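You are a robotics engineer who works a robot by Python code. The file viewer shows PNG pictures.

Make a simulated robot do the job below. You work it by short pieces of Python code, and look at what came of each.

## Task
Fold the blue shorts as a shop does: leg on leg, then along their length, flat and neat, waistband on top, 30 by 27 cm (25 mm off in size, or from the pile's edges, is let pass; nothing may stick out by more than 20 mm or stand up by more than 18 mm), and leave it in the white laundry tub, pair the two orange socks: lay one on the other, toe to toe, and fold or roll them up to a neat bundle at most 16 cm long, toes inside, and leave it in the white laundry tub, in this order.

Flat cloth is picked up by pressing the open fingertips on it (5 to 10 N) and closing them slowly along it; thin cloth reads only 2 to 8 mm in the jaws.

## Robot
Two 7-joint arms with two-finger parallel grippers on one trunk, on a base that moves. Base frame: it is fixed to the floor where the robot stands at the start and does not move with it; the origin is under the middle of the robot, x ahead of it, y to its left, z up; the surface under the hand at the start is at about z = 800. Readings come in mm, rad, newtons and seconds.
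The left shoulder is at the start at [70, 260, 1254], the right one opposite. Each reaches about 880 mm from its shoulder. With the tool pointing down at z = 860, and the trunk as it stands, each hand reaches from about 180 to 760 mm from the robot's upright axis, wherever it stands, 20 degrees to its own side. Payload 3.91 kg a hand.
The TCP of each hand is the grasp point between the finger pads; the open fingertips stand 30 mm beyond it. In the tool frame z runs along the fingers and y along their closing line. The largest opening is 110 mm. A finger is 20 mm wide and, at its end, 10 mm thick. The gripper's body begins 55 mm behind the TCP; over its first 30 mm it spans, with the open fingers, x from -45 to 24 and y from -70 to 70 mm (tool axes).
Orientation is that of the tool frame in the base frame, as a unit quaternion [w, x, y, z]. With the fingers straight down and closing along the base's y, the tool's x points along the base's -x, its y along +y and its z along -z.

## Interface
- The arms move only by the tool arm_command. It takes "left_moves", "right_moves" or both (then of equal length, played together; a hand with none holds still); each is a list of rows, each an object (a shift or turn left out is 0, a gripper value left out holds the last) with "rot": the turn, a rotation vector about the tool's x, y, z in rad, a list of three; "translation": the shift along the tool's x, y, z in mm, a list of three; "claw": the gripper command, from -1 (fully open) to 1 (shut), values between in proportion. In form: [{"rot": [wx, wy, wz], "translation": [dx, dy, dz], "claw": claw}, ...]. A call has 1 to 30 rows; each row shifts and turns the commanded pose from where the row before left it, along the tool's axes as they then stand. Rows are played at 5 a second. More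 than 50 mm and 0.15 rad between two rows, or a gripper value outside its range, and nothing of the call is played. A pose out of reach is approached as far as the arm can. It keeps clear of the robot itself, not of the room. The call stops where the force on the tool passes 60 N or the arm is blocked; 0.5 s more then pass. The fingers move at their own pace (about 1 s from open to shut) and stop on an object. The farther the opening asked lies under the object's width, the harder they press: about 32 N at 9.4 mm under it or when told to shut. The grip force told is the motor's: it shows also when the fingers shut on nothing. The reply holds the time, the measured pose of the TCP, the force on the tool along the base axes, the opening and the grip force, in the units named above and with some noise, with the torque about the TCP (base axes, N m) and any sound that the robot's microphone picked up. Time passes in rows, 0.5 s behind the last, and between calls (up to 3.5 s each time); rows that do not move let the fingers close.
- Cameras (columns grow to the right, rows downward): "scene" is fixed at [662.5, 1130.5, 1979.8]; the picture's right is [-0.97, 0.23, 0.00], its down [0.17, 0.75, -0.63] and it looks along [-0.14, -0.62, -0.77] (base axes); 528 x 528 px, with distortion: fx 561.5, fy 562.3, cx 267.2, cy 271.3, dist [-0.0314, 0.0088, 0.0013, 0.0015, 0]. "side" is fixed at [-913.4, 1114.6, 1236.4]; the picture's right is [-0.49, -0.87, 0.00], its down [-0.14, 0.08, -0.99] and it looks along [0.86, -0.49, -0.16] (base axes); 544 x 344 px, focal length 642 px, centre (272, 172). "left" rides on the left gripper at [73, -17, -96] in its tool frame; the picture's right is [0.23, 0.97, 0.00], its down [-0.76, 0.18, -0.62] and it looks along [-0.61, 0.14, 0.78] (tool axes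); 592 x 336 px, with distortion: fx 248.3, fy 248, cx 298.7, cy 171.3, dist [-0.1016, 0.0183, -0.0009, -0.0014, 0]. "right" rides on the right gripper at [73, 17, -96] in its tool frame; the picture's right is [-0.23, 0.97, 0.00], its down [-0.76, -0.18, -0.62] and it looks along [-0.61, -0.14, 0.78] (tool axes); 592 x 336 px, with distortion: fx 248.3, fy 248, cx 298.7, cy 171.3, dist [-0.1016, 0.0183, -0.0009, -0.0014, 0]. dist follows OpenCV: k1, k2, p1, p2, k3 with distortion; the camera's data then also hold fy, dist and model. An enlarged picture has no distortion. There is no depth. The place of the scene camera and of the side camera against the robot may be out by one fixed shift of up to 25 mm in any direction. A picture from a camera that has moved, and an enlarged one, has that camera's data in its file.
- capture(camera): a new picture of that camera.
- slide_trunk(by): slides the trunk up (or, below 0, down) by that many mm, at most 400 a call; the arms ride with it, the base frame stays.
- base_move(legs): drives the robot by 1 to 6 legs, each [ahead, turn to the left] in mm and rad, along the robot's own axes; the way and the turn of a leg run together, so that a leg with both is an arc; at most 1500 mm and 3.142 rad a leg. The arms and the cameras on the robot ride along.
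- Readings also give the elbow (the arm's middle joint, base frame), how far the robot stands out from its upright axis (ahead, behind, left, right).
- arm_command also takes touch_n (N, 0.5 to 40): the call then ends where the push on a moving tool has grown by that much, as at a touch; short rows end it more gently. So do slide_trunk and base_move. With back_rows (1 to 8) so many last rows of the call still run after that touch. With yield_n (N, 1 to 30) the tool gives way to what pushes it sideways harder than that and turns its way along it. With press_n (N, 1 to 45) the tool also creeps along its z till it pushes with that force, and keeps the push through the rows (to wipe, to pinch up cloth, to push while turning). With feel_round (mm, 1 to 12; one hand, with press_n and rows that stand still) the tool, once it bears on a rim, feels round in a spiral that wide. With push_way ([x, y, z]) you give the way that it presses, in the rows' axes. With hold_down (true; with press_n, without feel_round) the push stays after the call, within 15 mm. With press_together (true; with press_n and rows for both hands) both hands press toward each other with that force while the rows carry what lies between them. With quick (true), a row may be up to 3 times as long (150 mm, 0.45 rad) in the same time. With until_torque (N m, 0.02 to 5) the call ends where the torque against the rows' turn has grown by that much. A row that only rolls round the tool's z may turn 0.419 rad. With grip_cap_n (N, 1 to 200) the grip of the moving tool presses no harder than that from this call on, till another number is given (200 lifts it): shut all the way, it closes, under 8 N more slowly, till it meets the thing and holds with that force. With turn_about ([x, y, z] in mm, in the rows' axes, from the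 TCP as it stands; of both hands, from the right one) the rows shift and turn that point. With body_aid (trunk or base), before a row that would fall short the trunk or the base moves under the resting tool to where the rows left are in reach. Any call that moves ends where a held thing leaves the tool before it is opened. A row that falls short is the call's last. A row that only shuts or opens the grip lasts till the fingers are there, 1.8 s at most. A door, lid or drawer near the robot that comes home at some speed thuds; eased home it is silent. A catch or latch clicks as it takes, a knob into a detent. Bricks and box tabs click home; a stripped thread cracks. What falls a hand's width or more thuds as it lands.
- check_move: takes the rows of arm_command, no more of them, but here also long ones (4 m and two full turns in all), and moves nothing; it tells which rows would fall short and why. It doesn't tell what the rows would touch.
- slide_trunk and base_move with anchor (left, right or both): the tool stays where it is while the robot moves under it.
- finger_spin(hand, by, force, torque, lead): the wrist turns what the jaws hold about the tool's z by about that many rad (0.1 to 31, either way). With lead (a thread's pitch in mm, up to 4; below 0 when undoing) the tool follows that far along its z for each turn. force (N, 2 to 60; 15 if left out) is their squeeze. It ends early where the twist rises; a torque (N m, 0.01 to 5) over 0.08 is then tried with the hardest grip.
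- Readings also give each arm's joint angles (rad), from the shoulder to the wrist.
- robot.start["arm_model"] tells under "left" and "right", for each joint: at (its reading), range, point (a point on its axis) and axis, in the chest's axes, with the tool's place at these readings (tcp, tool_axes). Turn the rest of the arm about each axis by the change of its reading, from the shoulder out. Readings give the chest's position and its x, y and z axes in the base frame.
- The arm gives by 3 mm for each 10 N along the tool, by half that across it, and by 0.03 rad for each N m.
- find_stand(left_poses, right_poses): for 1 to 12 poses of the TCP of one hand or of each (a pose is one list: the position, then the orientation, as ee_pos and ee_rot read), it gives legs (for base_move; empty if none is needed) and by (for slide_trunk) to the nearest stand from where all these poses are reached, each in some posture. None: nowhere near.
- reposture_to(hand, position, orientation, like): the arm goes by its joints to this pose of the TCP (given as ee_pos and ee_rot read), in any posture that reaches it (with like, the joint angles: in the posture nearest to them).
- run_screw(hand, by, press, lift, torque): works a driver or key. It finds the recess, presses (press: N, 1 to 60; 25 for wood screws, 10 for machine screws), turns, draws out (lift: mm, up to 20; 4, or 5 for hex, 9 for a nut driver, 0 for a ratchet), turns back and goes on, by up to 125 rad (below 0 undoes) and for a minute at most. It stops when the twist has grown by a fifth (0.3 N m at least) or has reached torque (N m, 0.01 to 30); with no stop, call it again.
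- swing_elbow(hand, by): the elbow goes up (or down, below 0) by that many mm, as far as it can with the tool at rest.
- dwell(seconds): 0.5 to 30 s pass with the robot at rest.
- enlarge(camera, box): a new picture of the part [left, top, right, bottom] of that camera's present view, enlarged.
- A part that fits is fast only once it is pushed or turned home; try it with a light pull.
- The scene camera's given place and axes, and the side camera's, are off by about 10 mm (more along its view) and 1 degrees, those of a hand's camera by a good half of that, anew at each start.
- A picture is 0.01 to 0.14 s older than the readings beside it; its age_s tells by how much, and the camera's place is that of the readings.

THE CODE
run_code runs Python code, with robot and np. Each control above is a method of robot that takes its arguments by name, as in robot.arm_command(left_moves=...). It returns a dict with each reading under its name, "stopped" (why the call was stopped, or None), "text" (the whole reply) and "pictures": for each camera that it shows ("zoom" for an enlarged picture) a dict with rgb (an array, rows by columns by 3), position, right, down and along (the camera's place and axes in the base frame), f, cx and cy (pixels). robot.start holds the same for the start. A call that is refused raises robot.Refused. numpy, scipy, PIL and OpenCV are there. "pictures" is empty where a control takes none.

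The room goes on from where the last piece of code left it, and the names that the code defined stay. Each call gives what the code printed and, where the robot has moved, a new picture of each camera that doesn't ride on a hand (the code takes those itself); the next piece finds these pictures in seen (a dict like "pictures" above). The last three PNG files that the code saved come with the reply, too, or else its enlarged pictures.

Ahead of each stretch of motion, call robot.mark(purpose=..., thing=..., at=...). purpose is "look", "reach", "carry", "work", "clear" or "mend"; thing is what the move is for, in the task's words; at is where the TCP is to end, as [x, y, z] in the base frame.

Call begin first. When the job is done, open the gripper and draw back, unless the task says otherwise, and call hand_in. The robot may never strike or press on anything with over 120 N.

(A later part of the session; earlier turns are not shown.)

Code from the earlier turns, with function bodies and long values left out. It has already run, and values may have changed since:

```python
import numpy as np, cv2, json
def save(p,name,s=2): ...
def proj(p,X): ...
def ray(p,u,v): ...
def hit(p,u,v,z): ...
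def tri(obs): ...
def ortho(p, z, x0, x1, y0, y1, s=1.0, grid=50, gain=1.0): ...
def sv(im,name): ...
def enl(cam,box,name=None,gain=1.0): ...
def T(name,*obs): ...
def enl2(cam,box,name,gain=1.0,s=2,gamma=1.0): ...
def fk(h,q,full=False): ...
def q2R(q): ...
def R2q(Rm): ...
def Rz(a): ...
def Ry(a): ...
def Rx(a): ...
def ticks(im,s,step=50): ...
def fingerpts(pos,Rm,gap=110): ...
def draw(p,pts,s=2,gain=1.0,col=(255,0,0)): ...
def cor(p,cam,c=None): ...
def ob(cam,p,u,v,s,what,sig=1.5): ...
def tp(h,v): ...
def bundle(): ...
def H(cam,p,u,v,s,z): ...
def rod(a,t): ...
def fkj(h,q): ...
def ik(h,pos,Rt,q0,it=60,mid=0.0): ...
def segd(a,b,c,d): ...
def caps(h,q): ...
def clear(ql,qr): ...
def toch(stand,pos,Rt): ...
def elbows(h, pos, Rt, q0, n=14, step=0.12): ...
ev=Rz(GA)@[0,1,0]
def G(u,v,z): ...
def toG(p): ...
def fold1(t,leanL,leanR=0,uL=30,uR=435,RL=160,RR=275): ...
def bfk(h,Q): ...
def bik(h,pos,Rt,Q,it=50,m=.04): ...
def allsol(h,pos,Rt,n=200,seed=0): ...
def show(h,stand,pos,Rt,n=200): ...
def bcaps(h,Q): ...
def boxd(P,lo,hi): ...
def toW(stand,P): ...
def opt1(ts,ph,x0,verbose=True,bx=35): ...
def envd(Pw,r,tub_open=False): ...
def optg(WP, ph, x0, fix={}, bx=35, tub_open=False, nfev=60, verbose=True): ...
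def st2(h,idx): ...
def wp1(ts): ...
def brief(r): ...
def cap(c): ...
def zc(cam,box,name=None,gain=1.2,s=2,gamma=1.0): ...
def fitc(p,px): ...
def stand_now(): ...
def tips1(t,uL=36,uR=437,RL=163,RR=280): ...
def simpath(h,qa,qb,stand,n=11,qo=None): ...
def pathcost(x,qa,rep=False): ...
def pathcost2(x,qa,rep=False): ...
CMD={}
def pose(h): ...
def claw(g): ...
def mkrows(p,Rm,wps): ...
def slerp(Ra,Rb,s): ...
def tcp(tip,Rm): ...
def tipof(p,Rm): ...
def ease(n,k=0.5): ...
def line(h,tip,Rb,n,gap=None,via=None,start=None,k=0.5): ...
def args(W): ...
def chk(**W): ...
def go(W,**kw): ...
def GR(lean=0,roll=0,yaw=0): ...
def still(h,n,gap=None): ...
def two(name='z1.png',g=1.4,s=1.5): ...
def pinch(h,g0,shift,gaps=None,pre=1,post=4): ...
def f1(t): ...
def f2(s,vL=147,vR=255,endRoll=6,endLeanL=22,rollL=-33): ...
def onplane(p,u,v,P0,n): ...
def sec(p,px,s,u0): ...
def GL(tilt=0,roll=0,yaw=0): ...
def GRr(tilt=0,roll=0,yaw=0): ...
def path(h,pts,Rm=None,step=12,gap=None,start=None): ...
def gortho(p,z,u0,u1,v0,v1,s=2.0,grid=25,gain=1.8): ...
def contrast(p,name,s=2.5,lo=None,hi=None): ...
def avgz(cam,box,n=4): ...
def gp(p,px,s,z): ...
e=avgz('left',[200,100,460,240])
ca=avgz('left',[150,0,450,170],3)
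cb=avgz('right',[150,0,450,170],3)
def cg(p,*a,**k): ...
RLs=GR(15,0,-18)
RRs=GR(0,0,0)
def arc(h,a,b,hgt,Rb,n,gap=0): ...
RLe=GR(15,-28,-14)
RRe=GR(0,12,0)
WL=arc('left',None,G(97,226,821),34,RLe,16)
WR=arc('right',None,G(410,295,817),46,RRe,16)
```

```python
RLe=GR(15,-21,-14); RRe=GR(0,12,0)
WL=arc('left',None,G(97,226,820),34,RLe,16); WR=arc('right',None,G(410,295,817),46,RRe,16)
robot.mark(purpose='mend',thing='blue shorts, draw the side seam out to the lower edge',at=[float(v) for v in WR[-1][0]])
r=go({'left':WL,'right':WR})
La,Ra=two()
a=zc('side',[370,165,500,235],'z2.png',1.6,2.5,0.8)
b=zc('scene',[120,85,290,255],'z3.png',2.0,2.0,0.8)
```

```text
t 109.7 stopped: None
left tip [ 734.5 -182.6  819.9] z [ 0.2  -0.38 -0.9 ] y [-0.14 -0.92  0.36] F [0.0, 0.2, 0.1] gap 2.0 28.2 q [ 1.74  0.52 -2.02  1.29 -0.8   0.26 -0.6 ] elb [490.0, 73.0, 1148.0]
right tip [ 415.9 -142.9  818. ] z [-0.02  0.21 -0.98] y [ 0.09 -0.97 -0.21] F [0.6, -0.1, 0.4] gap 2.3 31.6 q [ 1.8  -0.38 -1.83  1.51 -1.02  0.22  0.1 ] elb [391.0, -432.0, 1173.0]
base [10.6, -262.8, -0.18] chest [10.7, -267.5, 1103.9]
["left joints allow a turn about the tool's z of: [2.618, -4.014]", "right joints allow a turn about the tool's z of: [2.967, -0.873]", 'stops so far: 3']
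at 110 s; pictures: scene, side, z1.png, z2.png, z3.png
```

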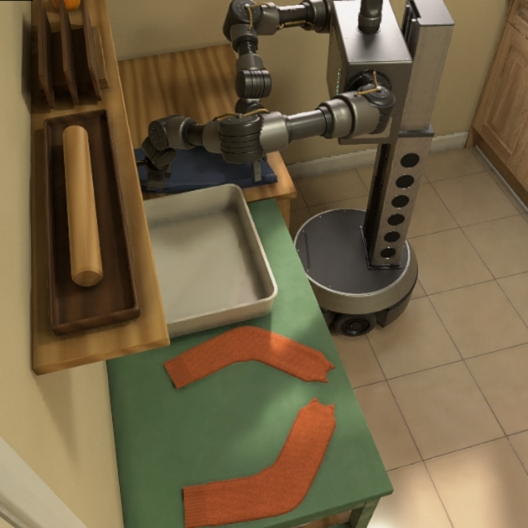

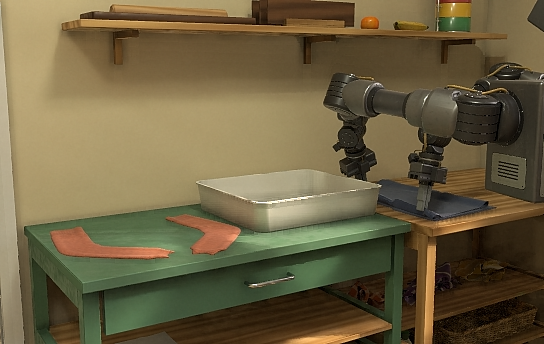

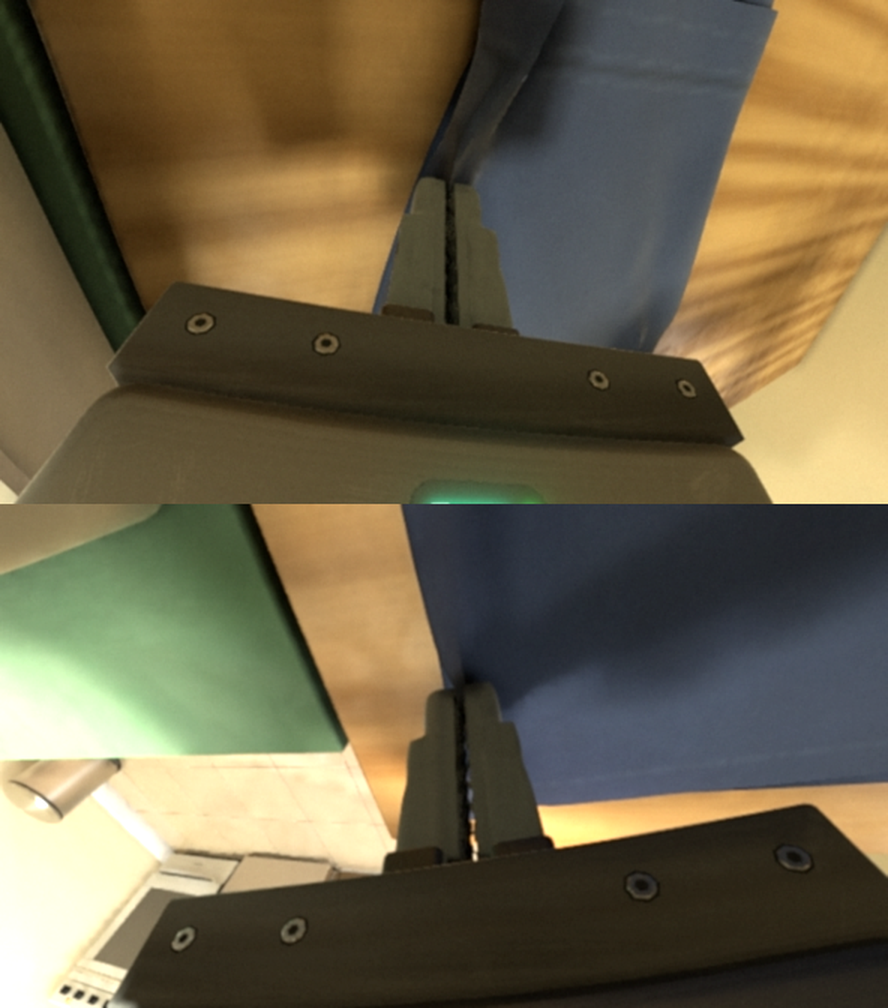

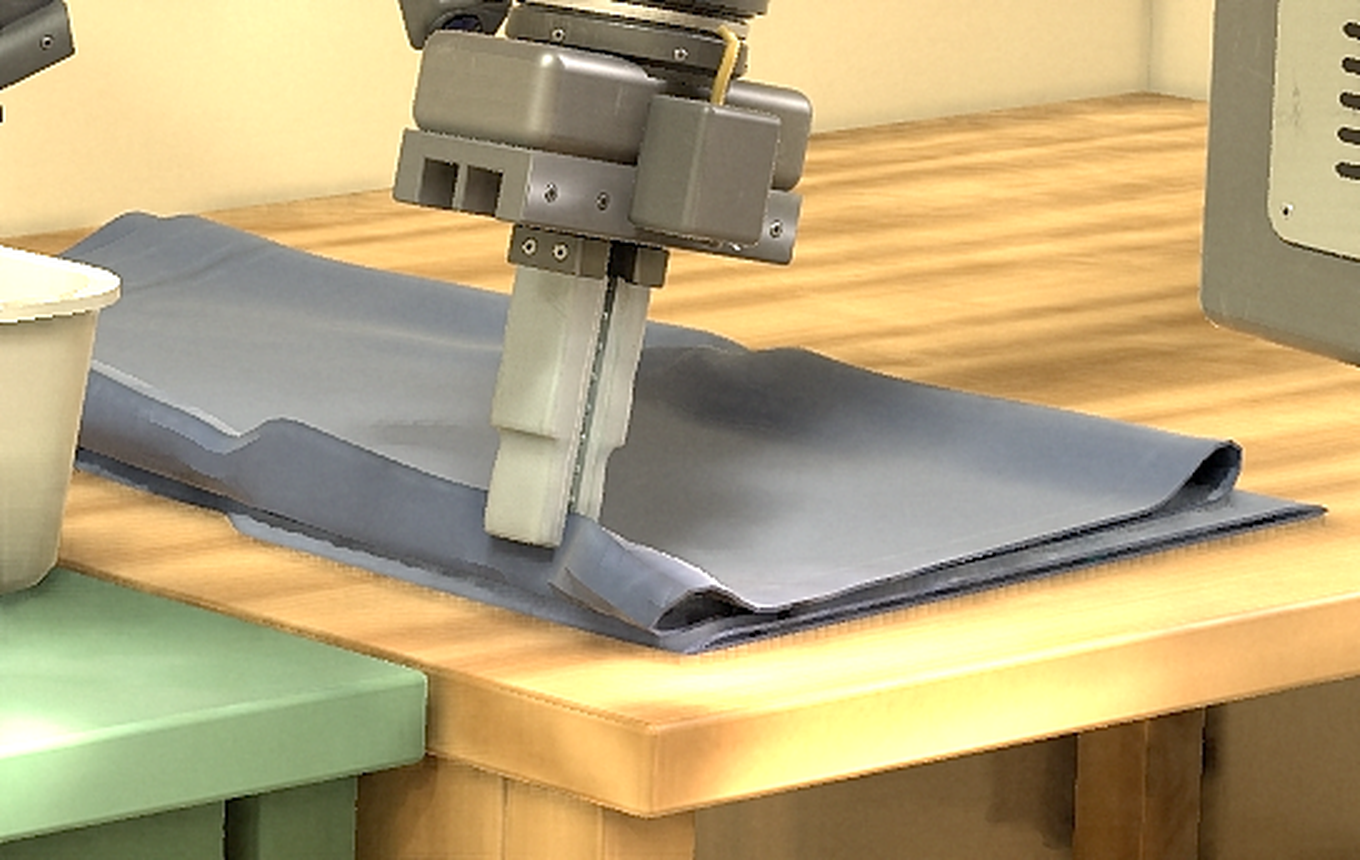

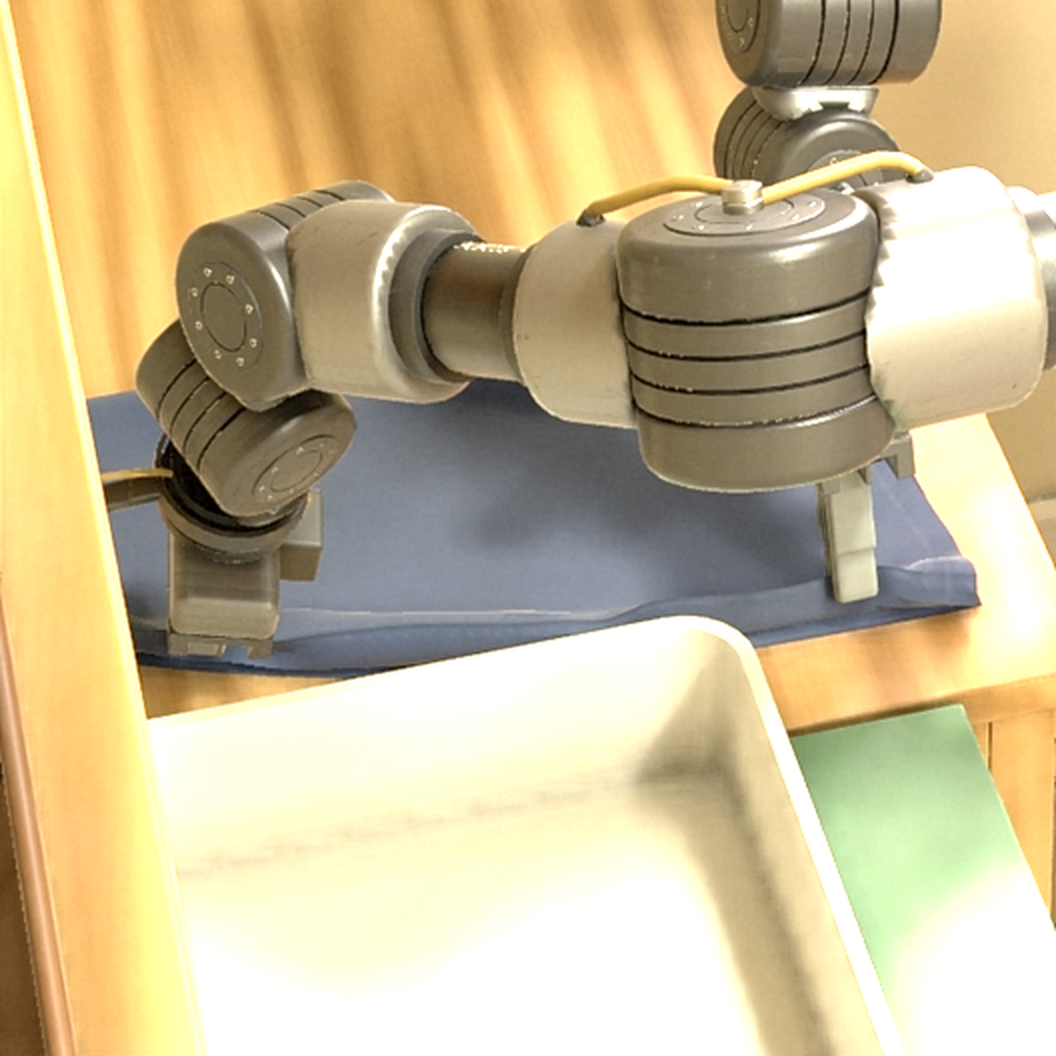

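```python
RRe2=GR(0,15,0)
WL=path('left',[G(96,232,817)],RLe,3,gap=0); WR=path('right',[G(411,302,814)],RRe2,3,gap=0)
n=max(len(WL),len(WR)); WL+=[WL[-1]]*(n-len(WL)); WR+=[WR[-1]]*(n-len(WR))
pL,pR=WL[-1][0],WR[-1][0]; yL=RLe[:,1]
WL+=[(pL+ev*2+[0,0,1],RLe,14),(pL+ev*5+[0,0,4],RLe,24),(pL+ev*7+[0,0,10],RLe,34),(pL+ev*7+[0,0,22],RLe,40),(pL+ev*4+[-4,0,40],RLe,44)]
WR+=[(pR+ev*2+[0,0,1],RRe2,14),(pR+ev*4+[0,0,4],RRe2,24),(pR+ev*5+[0,0,10],RRe2,34),(pR+ev*4+[0,0,22],RRe2,40),(pR-ev*2+[0,0,40],RRe2,44)]
WL+=line('left',G(245,232,925),GL(0,-5),18,gap=70,start=WL[-1][:2],via=G(140,235,910)); WR+=line('right',G(250,62,925),GRr(0,5),18,gap=70,start=WR[-1][:2],via=G(400,120,920))
print(len(WL)); chk(left=WL,right=WR)
```

```text
26
left_moves 26 max step 18.6 0.125
right_moves 26 max step 20.6 0.109
every row is in reach
at 110 s; pictures: scene, side
```

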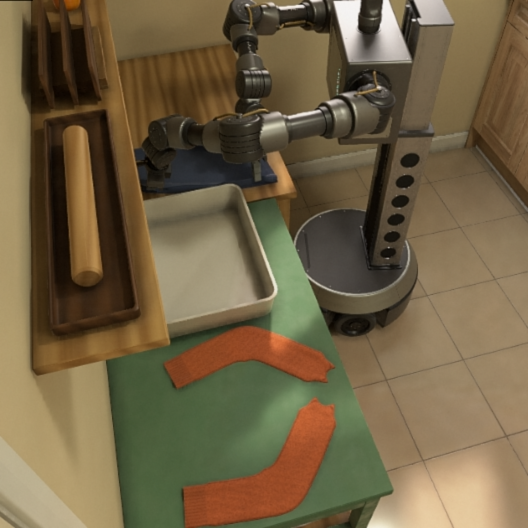

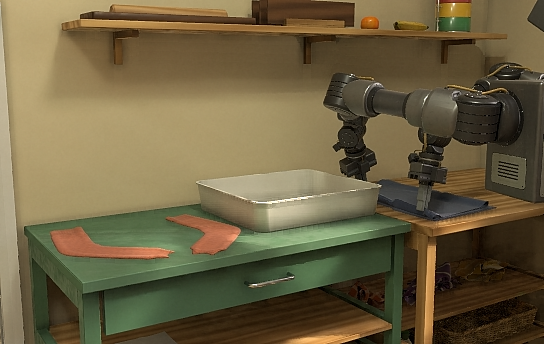

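```python
robot.mark(purpose='reach',thing='blue shorts, middle line for the second fold',at=[float(v) for v in tcp(G(250,62,806),GRr())])
r=go({'left':WL,'right':WR})
La,Ra=two()
a=zc('side',[370,165,500,235],'z2.png',1.6,2.5,0.8)
b=zc('scene',[120,85,290,255])
sv(np.hstack([gortho(La,812,-30,500,-10,340,s=1.6),gortho(b,812,-30,500,-10,340,s=1.6,gain=2.2),gortho(Ra,812,-30,500,-10,340,s=1.6)]),'z3.png')
```

```text
t 115.3 stopped: None
left tip [ 585.8 -190.9  925.6] z [ 0.01 -0.09 -1.  ] y [1.   0.09 0.  ] F [0.1, -0.1, -0.3] gap 69.8 0.0 q [ 2.04  0.42 -1.96  1.69 -1.24  0.4   1.54] elb [468.0, 45.0, 1255.0]
right tip [ 596.9 -360.3  925.2] z [-0.01  0.09 -1.  ] y [-1.   -0.09  0.  ] F [0.2, -0.2, -0.1] gap 69.4 0.1 q [ 1.98 -0.14 -2.05  1.06 -1.22  0.67  0.96] elb [386.0, -518.0, 1240.0]
base [10.7, -262.8, -0.18] chest [10.7, -267.6, 1103.7]
["left joints allow a turn about the tool's z of: [4.712, -1.396]", "right joints allow a turn about the tool's z of: [2.094, -4.363]", 'stops so far: 3']
at 115 s; pictures: scene, side, z1.png, z2.png, z3.png
```

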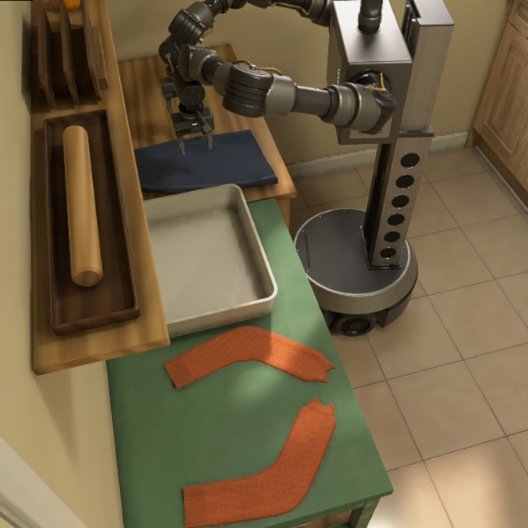

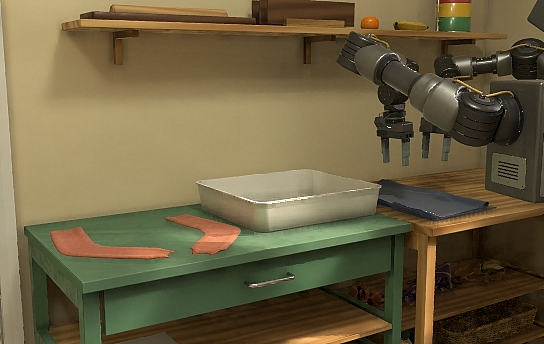

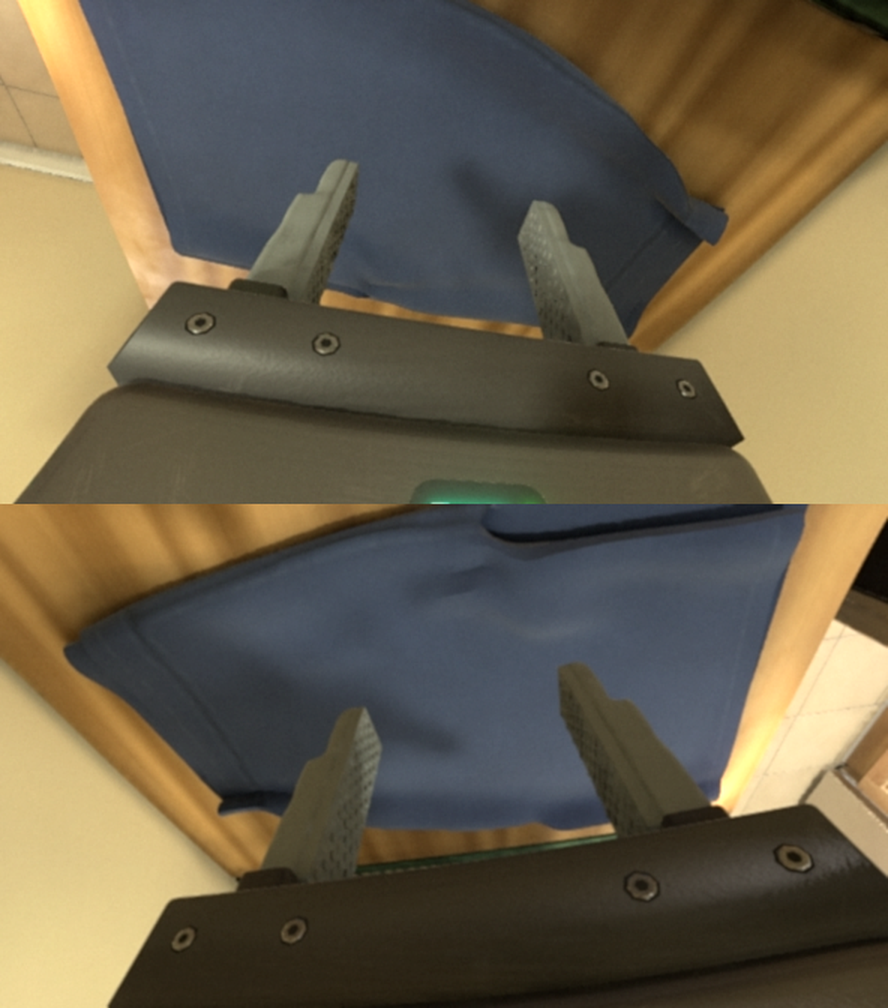

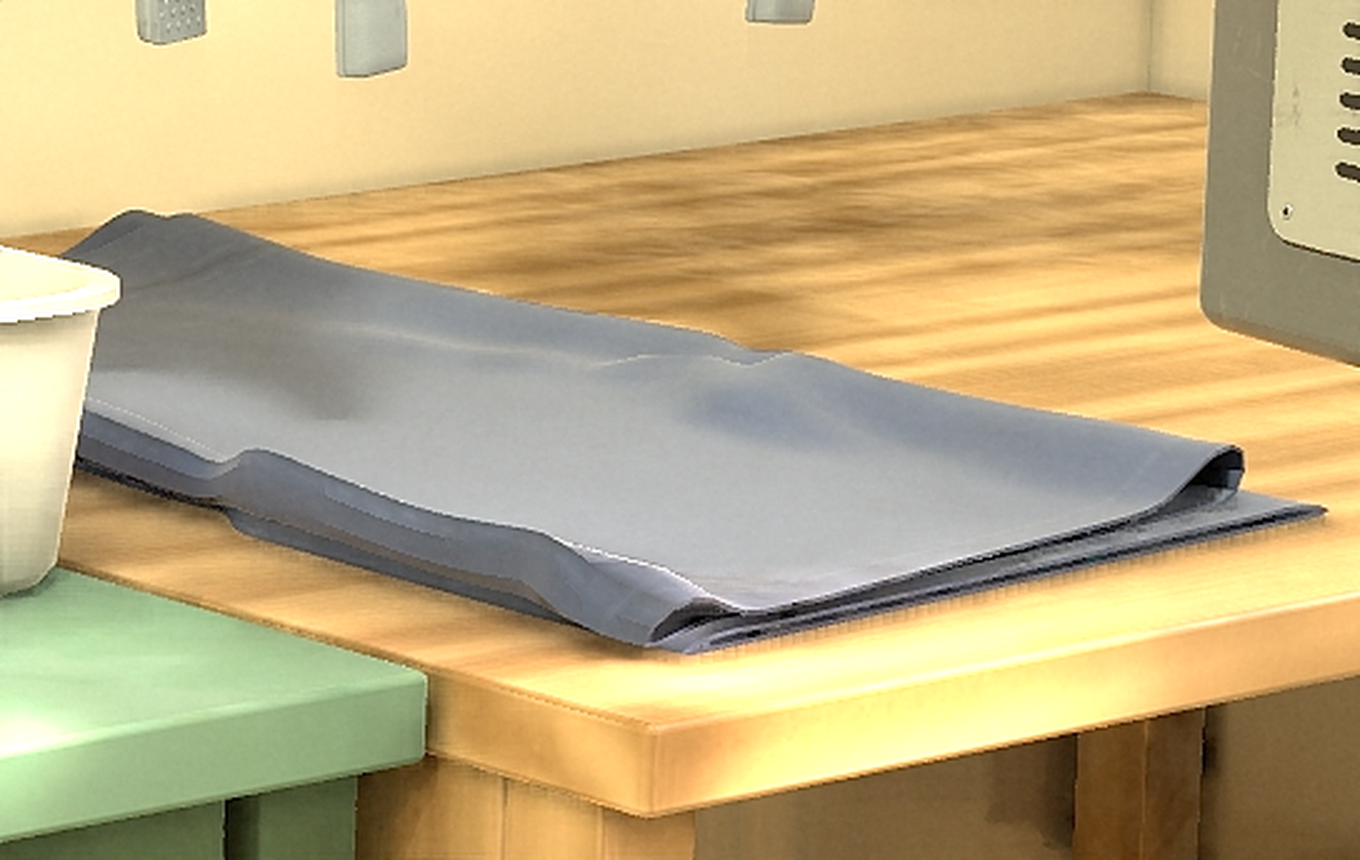

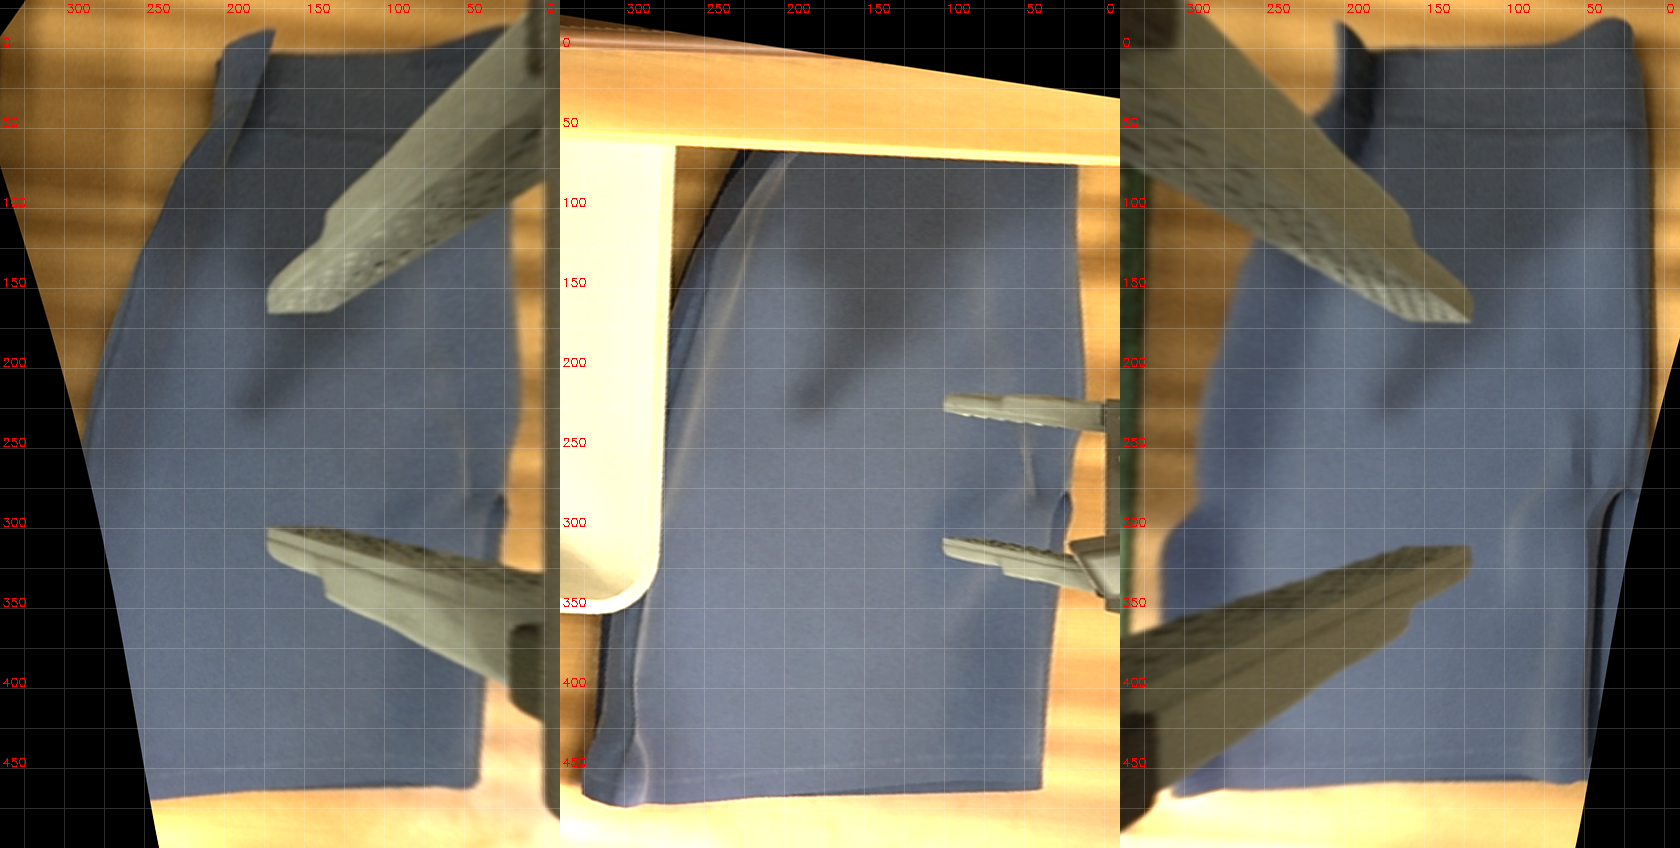

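```python
RLp=GL(0,0,-4); RRp=GRr(0,0,-4)
WL=line('left',G(226,238,812),RLp,8,gap=76); WR=line('right',G(238,70,812),RRp,8,gap=76)
chk(left=WL,right=WR)
r=go({'left':WL,'right':WR})
r=go({'left':still('left',6),'right':still('right',6)},press_n=9)
print(r['left_ft_torque'],r['right_ft_torque'])
La,Ra=two()
a0=zc('side',[370,165,500,235],'z2.png',1.6,2.5,0.8)
b0=zc('scene',[120,85,290,255])
```

```text
left_moves 8 max step 17.7 0.017
right_moves 8 max step 17.6 0.017
every row is in reach
t 117.4 stopped: None
left tip [ 604.3 -183.   812.4] z [ 0.   -0.01 -1.  ] y [1.   0.03 0.  ] F [-0.2, 0.3, -0.2] gap 75.7 0.1 q [ 1.85  0.35 -2.08  1.58 -1.15  0.26  1.42] elb [494.0, 15.0, 1189.0]
right tip [ 608.  -351.1  812.4] z [ 0.  0. -1.] y [-1.   -0.03 -0.  ] F [0.2, -0.2, 0.3] gap 75.7 0.1 q [ 1.78 -0.26 -2.14  0.92 -1.17  0.53  1.02] elb [403.0, -480.0, 1161.0]
base [10.6, -262.8, -0.18] chest [10.4, -267.6, 1103.2]
["left joints allow a turn about the tool's z of: [4.538, -1.571]", "right joints allow a turn about the tool's z of: [2.094, -4.363]", 'stops so far: 3']
t 118.7 stopped: None
left tip [ 604.3 -182.9  804.5] z [ 0.   -0.01 -1.  ] y [1.   0.03 0.  ] F [1.3, 1.0, 8.3] gap 75.7 0.4 q [ 1.83  0.35 -2.08  1.57 -1.14  0.24  1.42] elb [495.0, 14.0, 1183.0]
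right tip [ 607.9 -351.2  804.3] z [ 0.01  0.   -1.  ] y [-1.   -0.03 -0.01] F [1.9, -0.3, 9.4] gap 75.7 0.0 q [ 1.76 -0.26 -2.15  0.91 -1.16  0.52  1.02] elb [404.0, -479.0, 1155.0]
base [10.7, -262.8, -0.18] chest [9.1, -267.5, 1103.4]
["left joints allow a turn about the tool's z of: [4.538, -1.571]", "right joints allow a turn about the tool's z of: [2.269, -4.363]", 'stops so far: 3']
[0.0, 0.07, -0.02] [0.02, 0.07, 0.02]
at 119 s; pictures: scene, side, z1.png, z2.png
```

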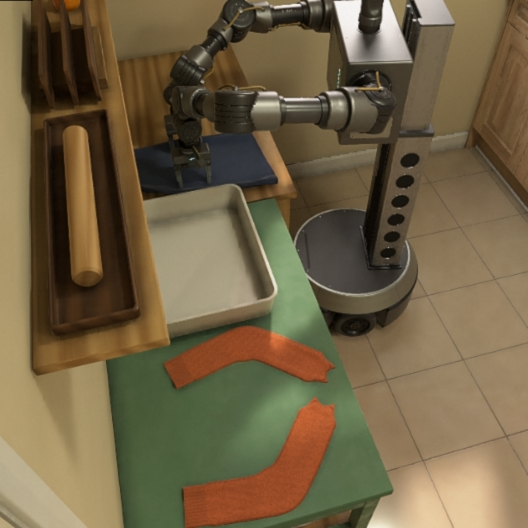

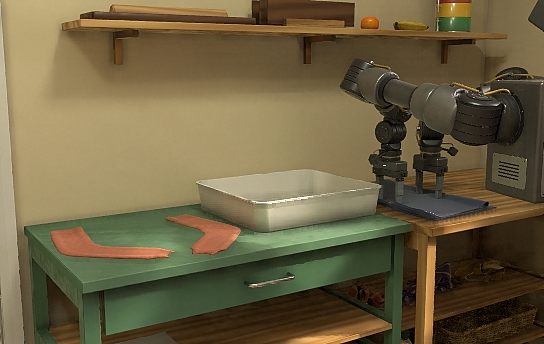

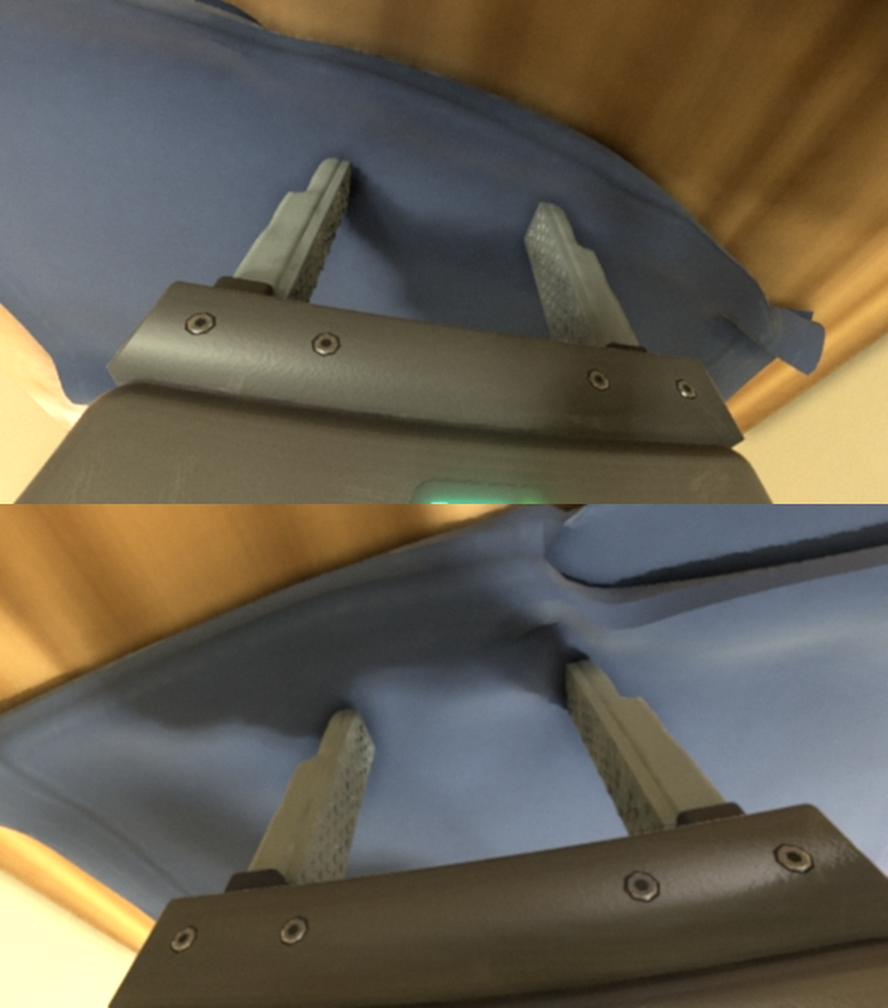

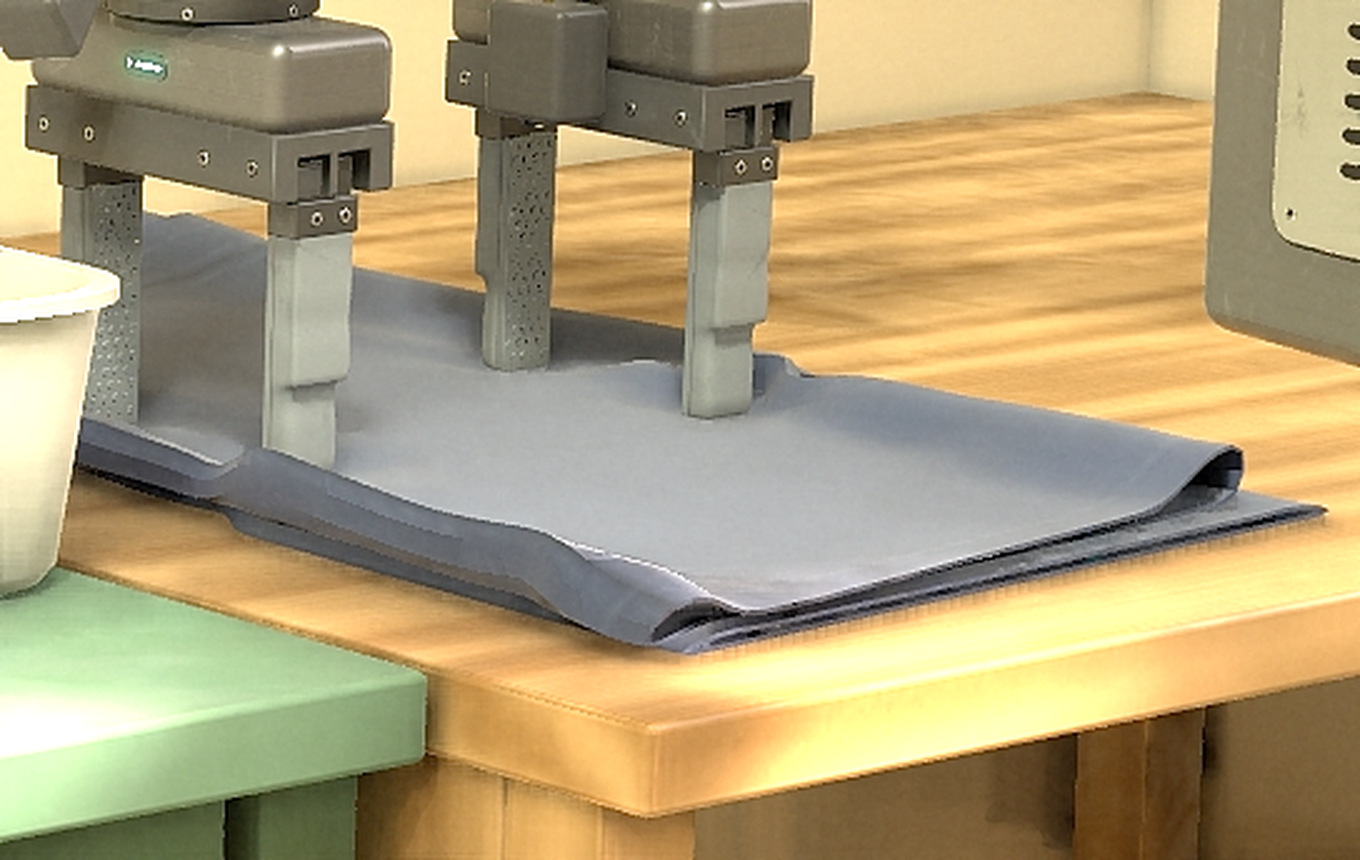

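```python
def closing(h,gaps,d):
    p,Rm=CMD.get(h,pose(h)); return [(p+np.array(d,float)*(i+1),Rm,g) for i,g in enumerate(gaps)]
gaps=[76,71,66,61,56,51,46]
r=go({'left':closing('left',gaps,ev*0.15),'right':closing('right',gaps,-ev*0.15)},press_n=9)
La,Ra=two()
a=zc('side',[370,165,500,235],'z2.png',1.6,2.5,0.8)
b=zc('scene',[120,85,290,255])
sv(np.hstack([gortho(b0,808,40,500,-10,340,s=2,gain=2.2),gortho(b,808,40,500,-10,340,s=2,gain=2.2)]),'z3.png')
```

```text
t 121.7 stopped: None
left tip [ 603.5 -182.9  804.4] z [ 0. -0. -1.] y [ 1.    0.02 -0.  ] F [0.4, -0.3, 8.6] gap 44.5 1.9 q [ 1.83  0.35 -2.08  1.57 -1.15  0.25  1.41] elb [496.0, 13.0, 1183.0]
right tip [ 607.3 -351.1  804.3] z [ 0. -0. -1.] y [-1.   -0.03 -0.  ] F [-0.4, 0.5, 8.8] gap 46.0 1.5 q [ 1.76 -0.27 -2.15  0.9  -1.17  0.52  1.01] elb [404.0, -478.0, 1154.0]
base [10.7, -262.8, -0.18] chest [8.5, -267.5, 1103.3]
["left joints allow a turn about the tool's z of: [4.538, -1.571]", "right joints allow a turn about the tool's z of: [2.269, -4.363]", 'stops so far: 3']
at 122 s; pictures: scene, side, z1.png, z2.png, z3.png
```

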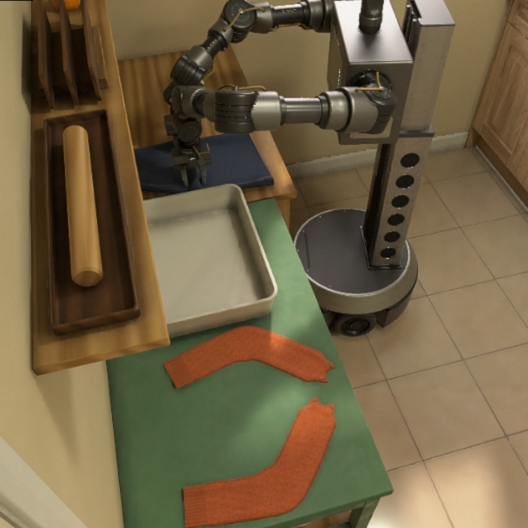

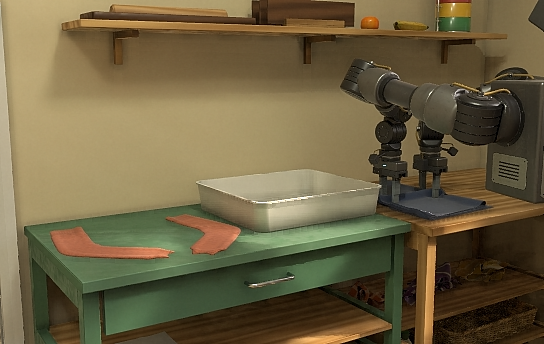

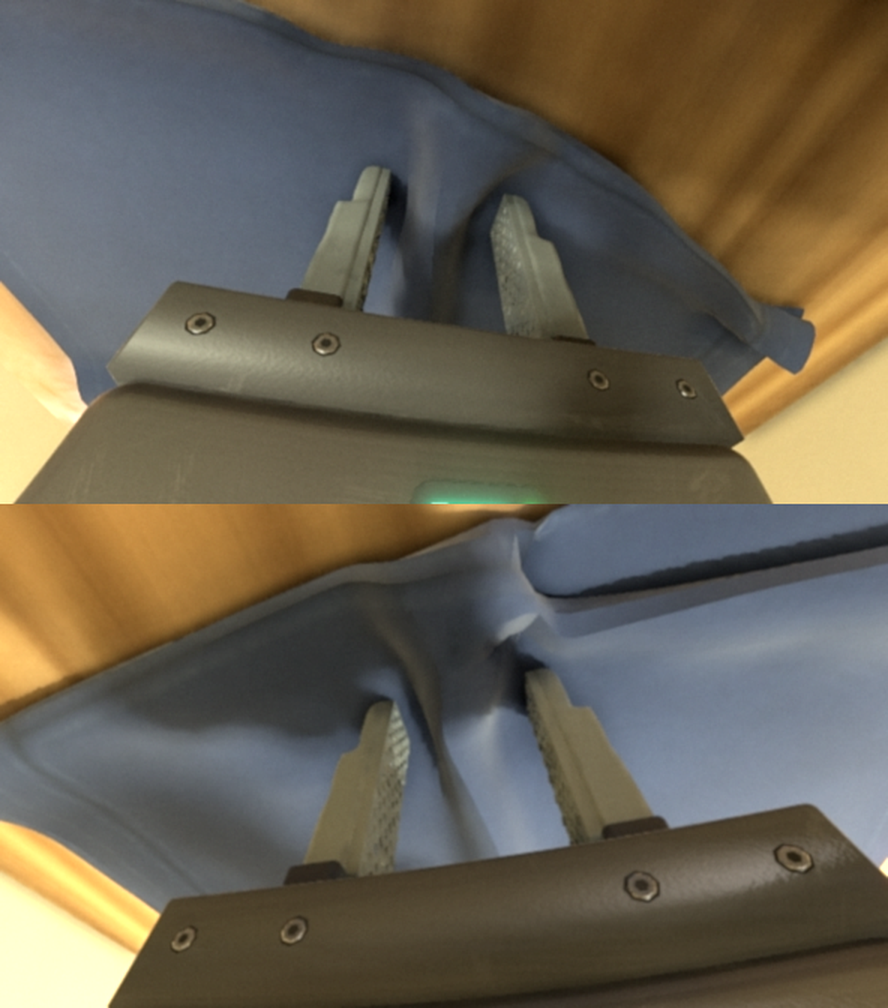

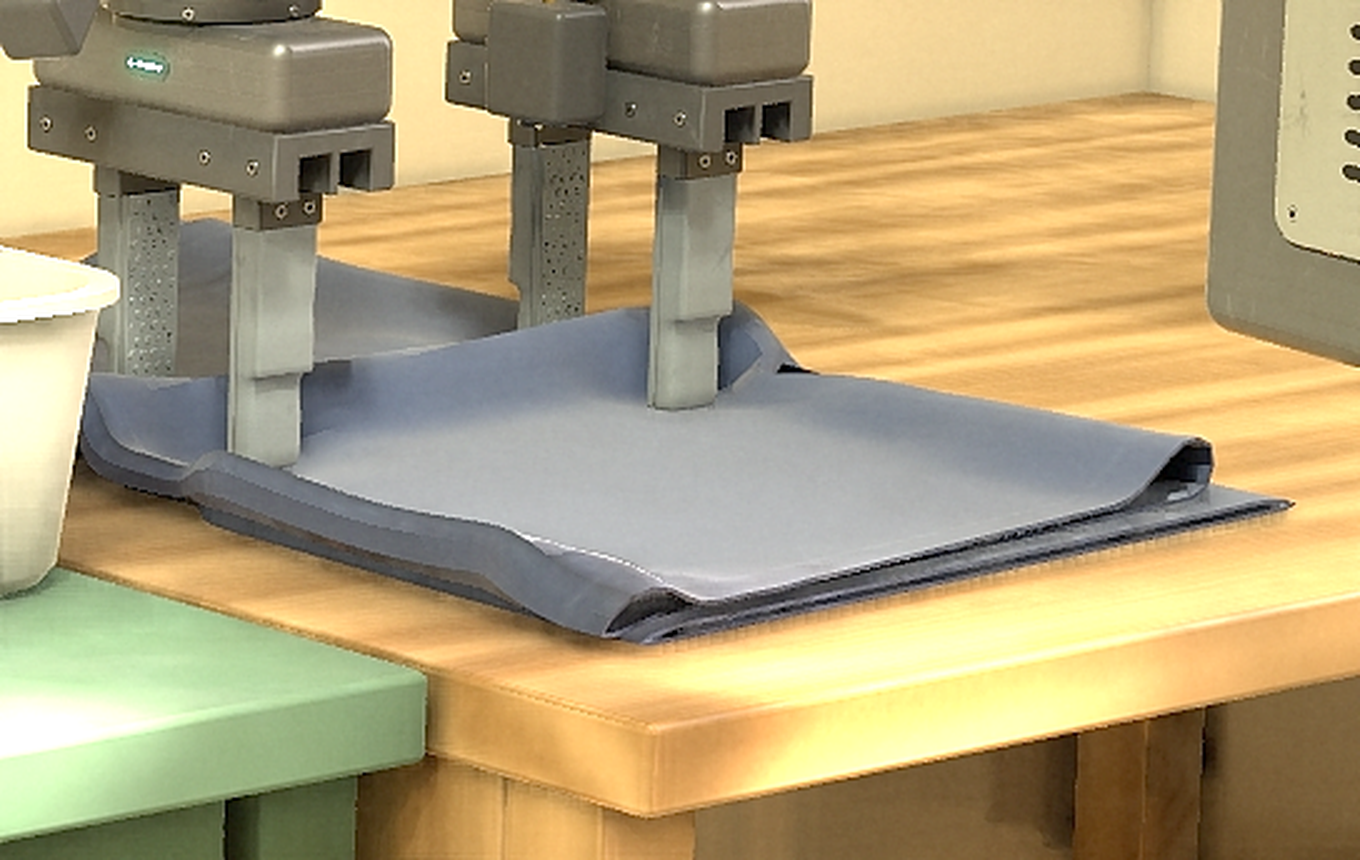

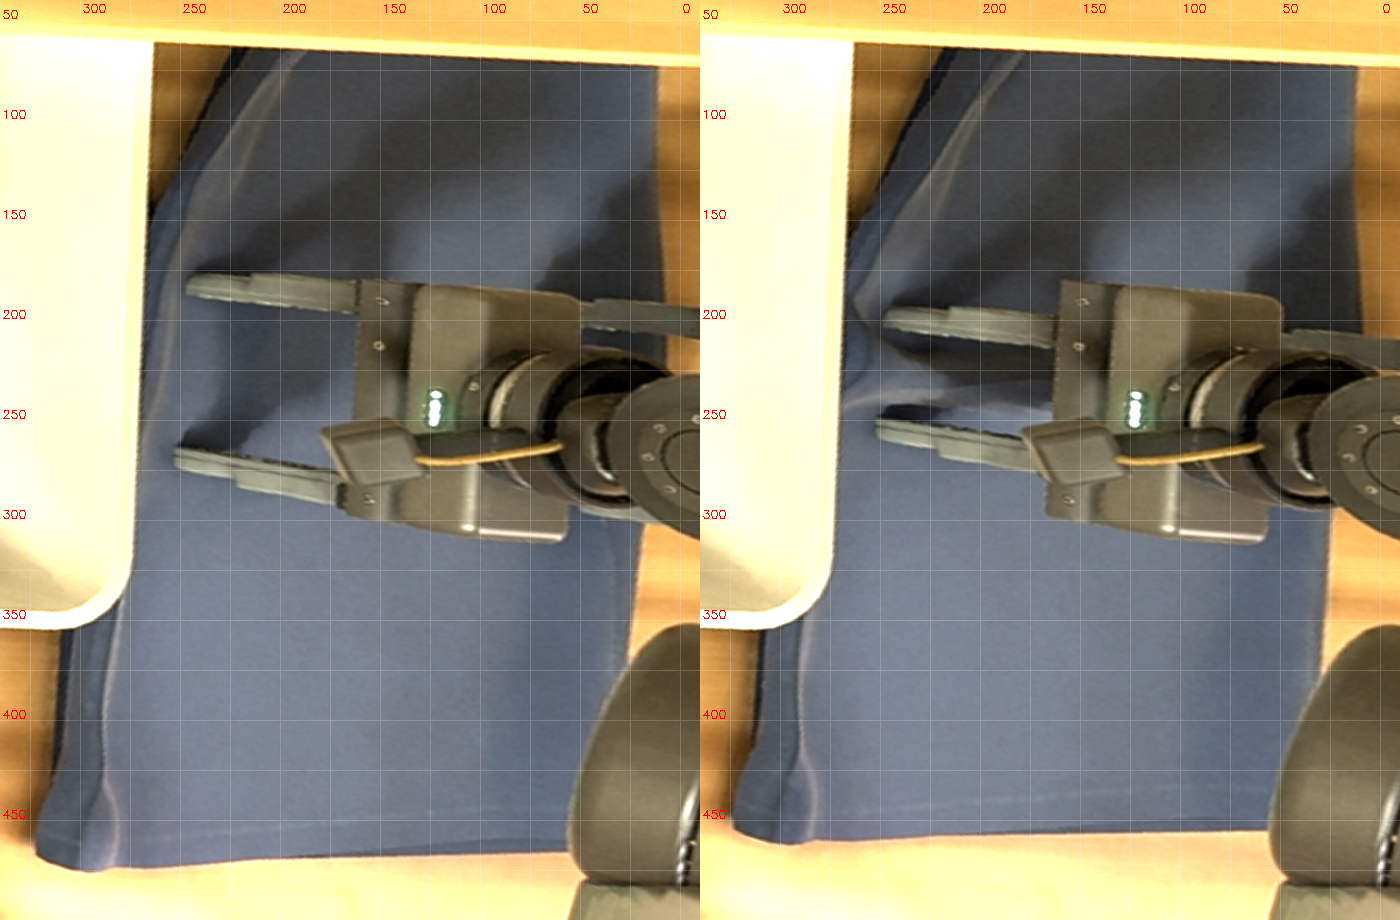

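```python
gaps=[41,36,31,26,21,16,12,8,4,0,0,0]
r=go({'left':closing('left',gaps,ev*0.1),'right':closing('right',gaps,-ev*0.1)},press_n=9)
La,Ra=two()
a=zc('side',[370,165,500,235],'z2.png',1.6,2.5,0.8)
b=zc('scene',[120,85,290,255],'z3.png',2.0,2.0,0.8)
```

```text
t 126.3 stopped: None
left tip [ 604.4 -182.7  804.7] z [ 0. -0. -1.] y [1.   0.02 0.  ] F [2.0, -2.2, 9.7] gap 8.6 26.9 q [ 1.83  0.35 -2.08  1.57 -1.15  0.24  1.41] elb [495.0, 14.1, 1182.0]
right tip [ 607.5 -351.5  805.4] z [ 0.01  0.   -1.  ] y [-1.   -0.03 -0.01] F [0.7, 1.5, 7.1] gap 11.7 27.4 q [ 1.76 -0.26 -2.14  0.92 -1.17  0.51  1.01] elb [404.0, -481.0, 1155.0]
base [10.7, -262.8, -0.18] chest [9.0, -267.6, 1103.2]
["left joints allow a turn about the tool's z of: [4.538, -1.571]", "right joints allow a turn about the tool's z of: [2.269, -4.363]", 'stops so far: 3']
at 126 s; pictures: scene, side, z1.png, z2.png, z3.png
```

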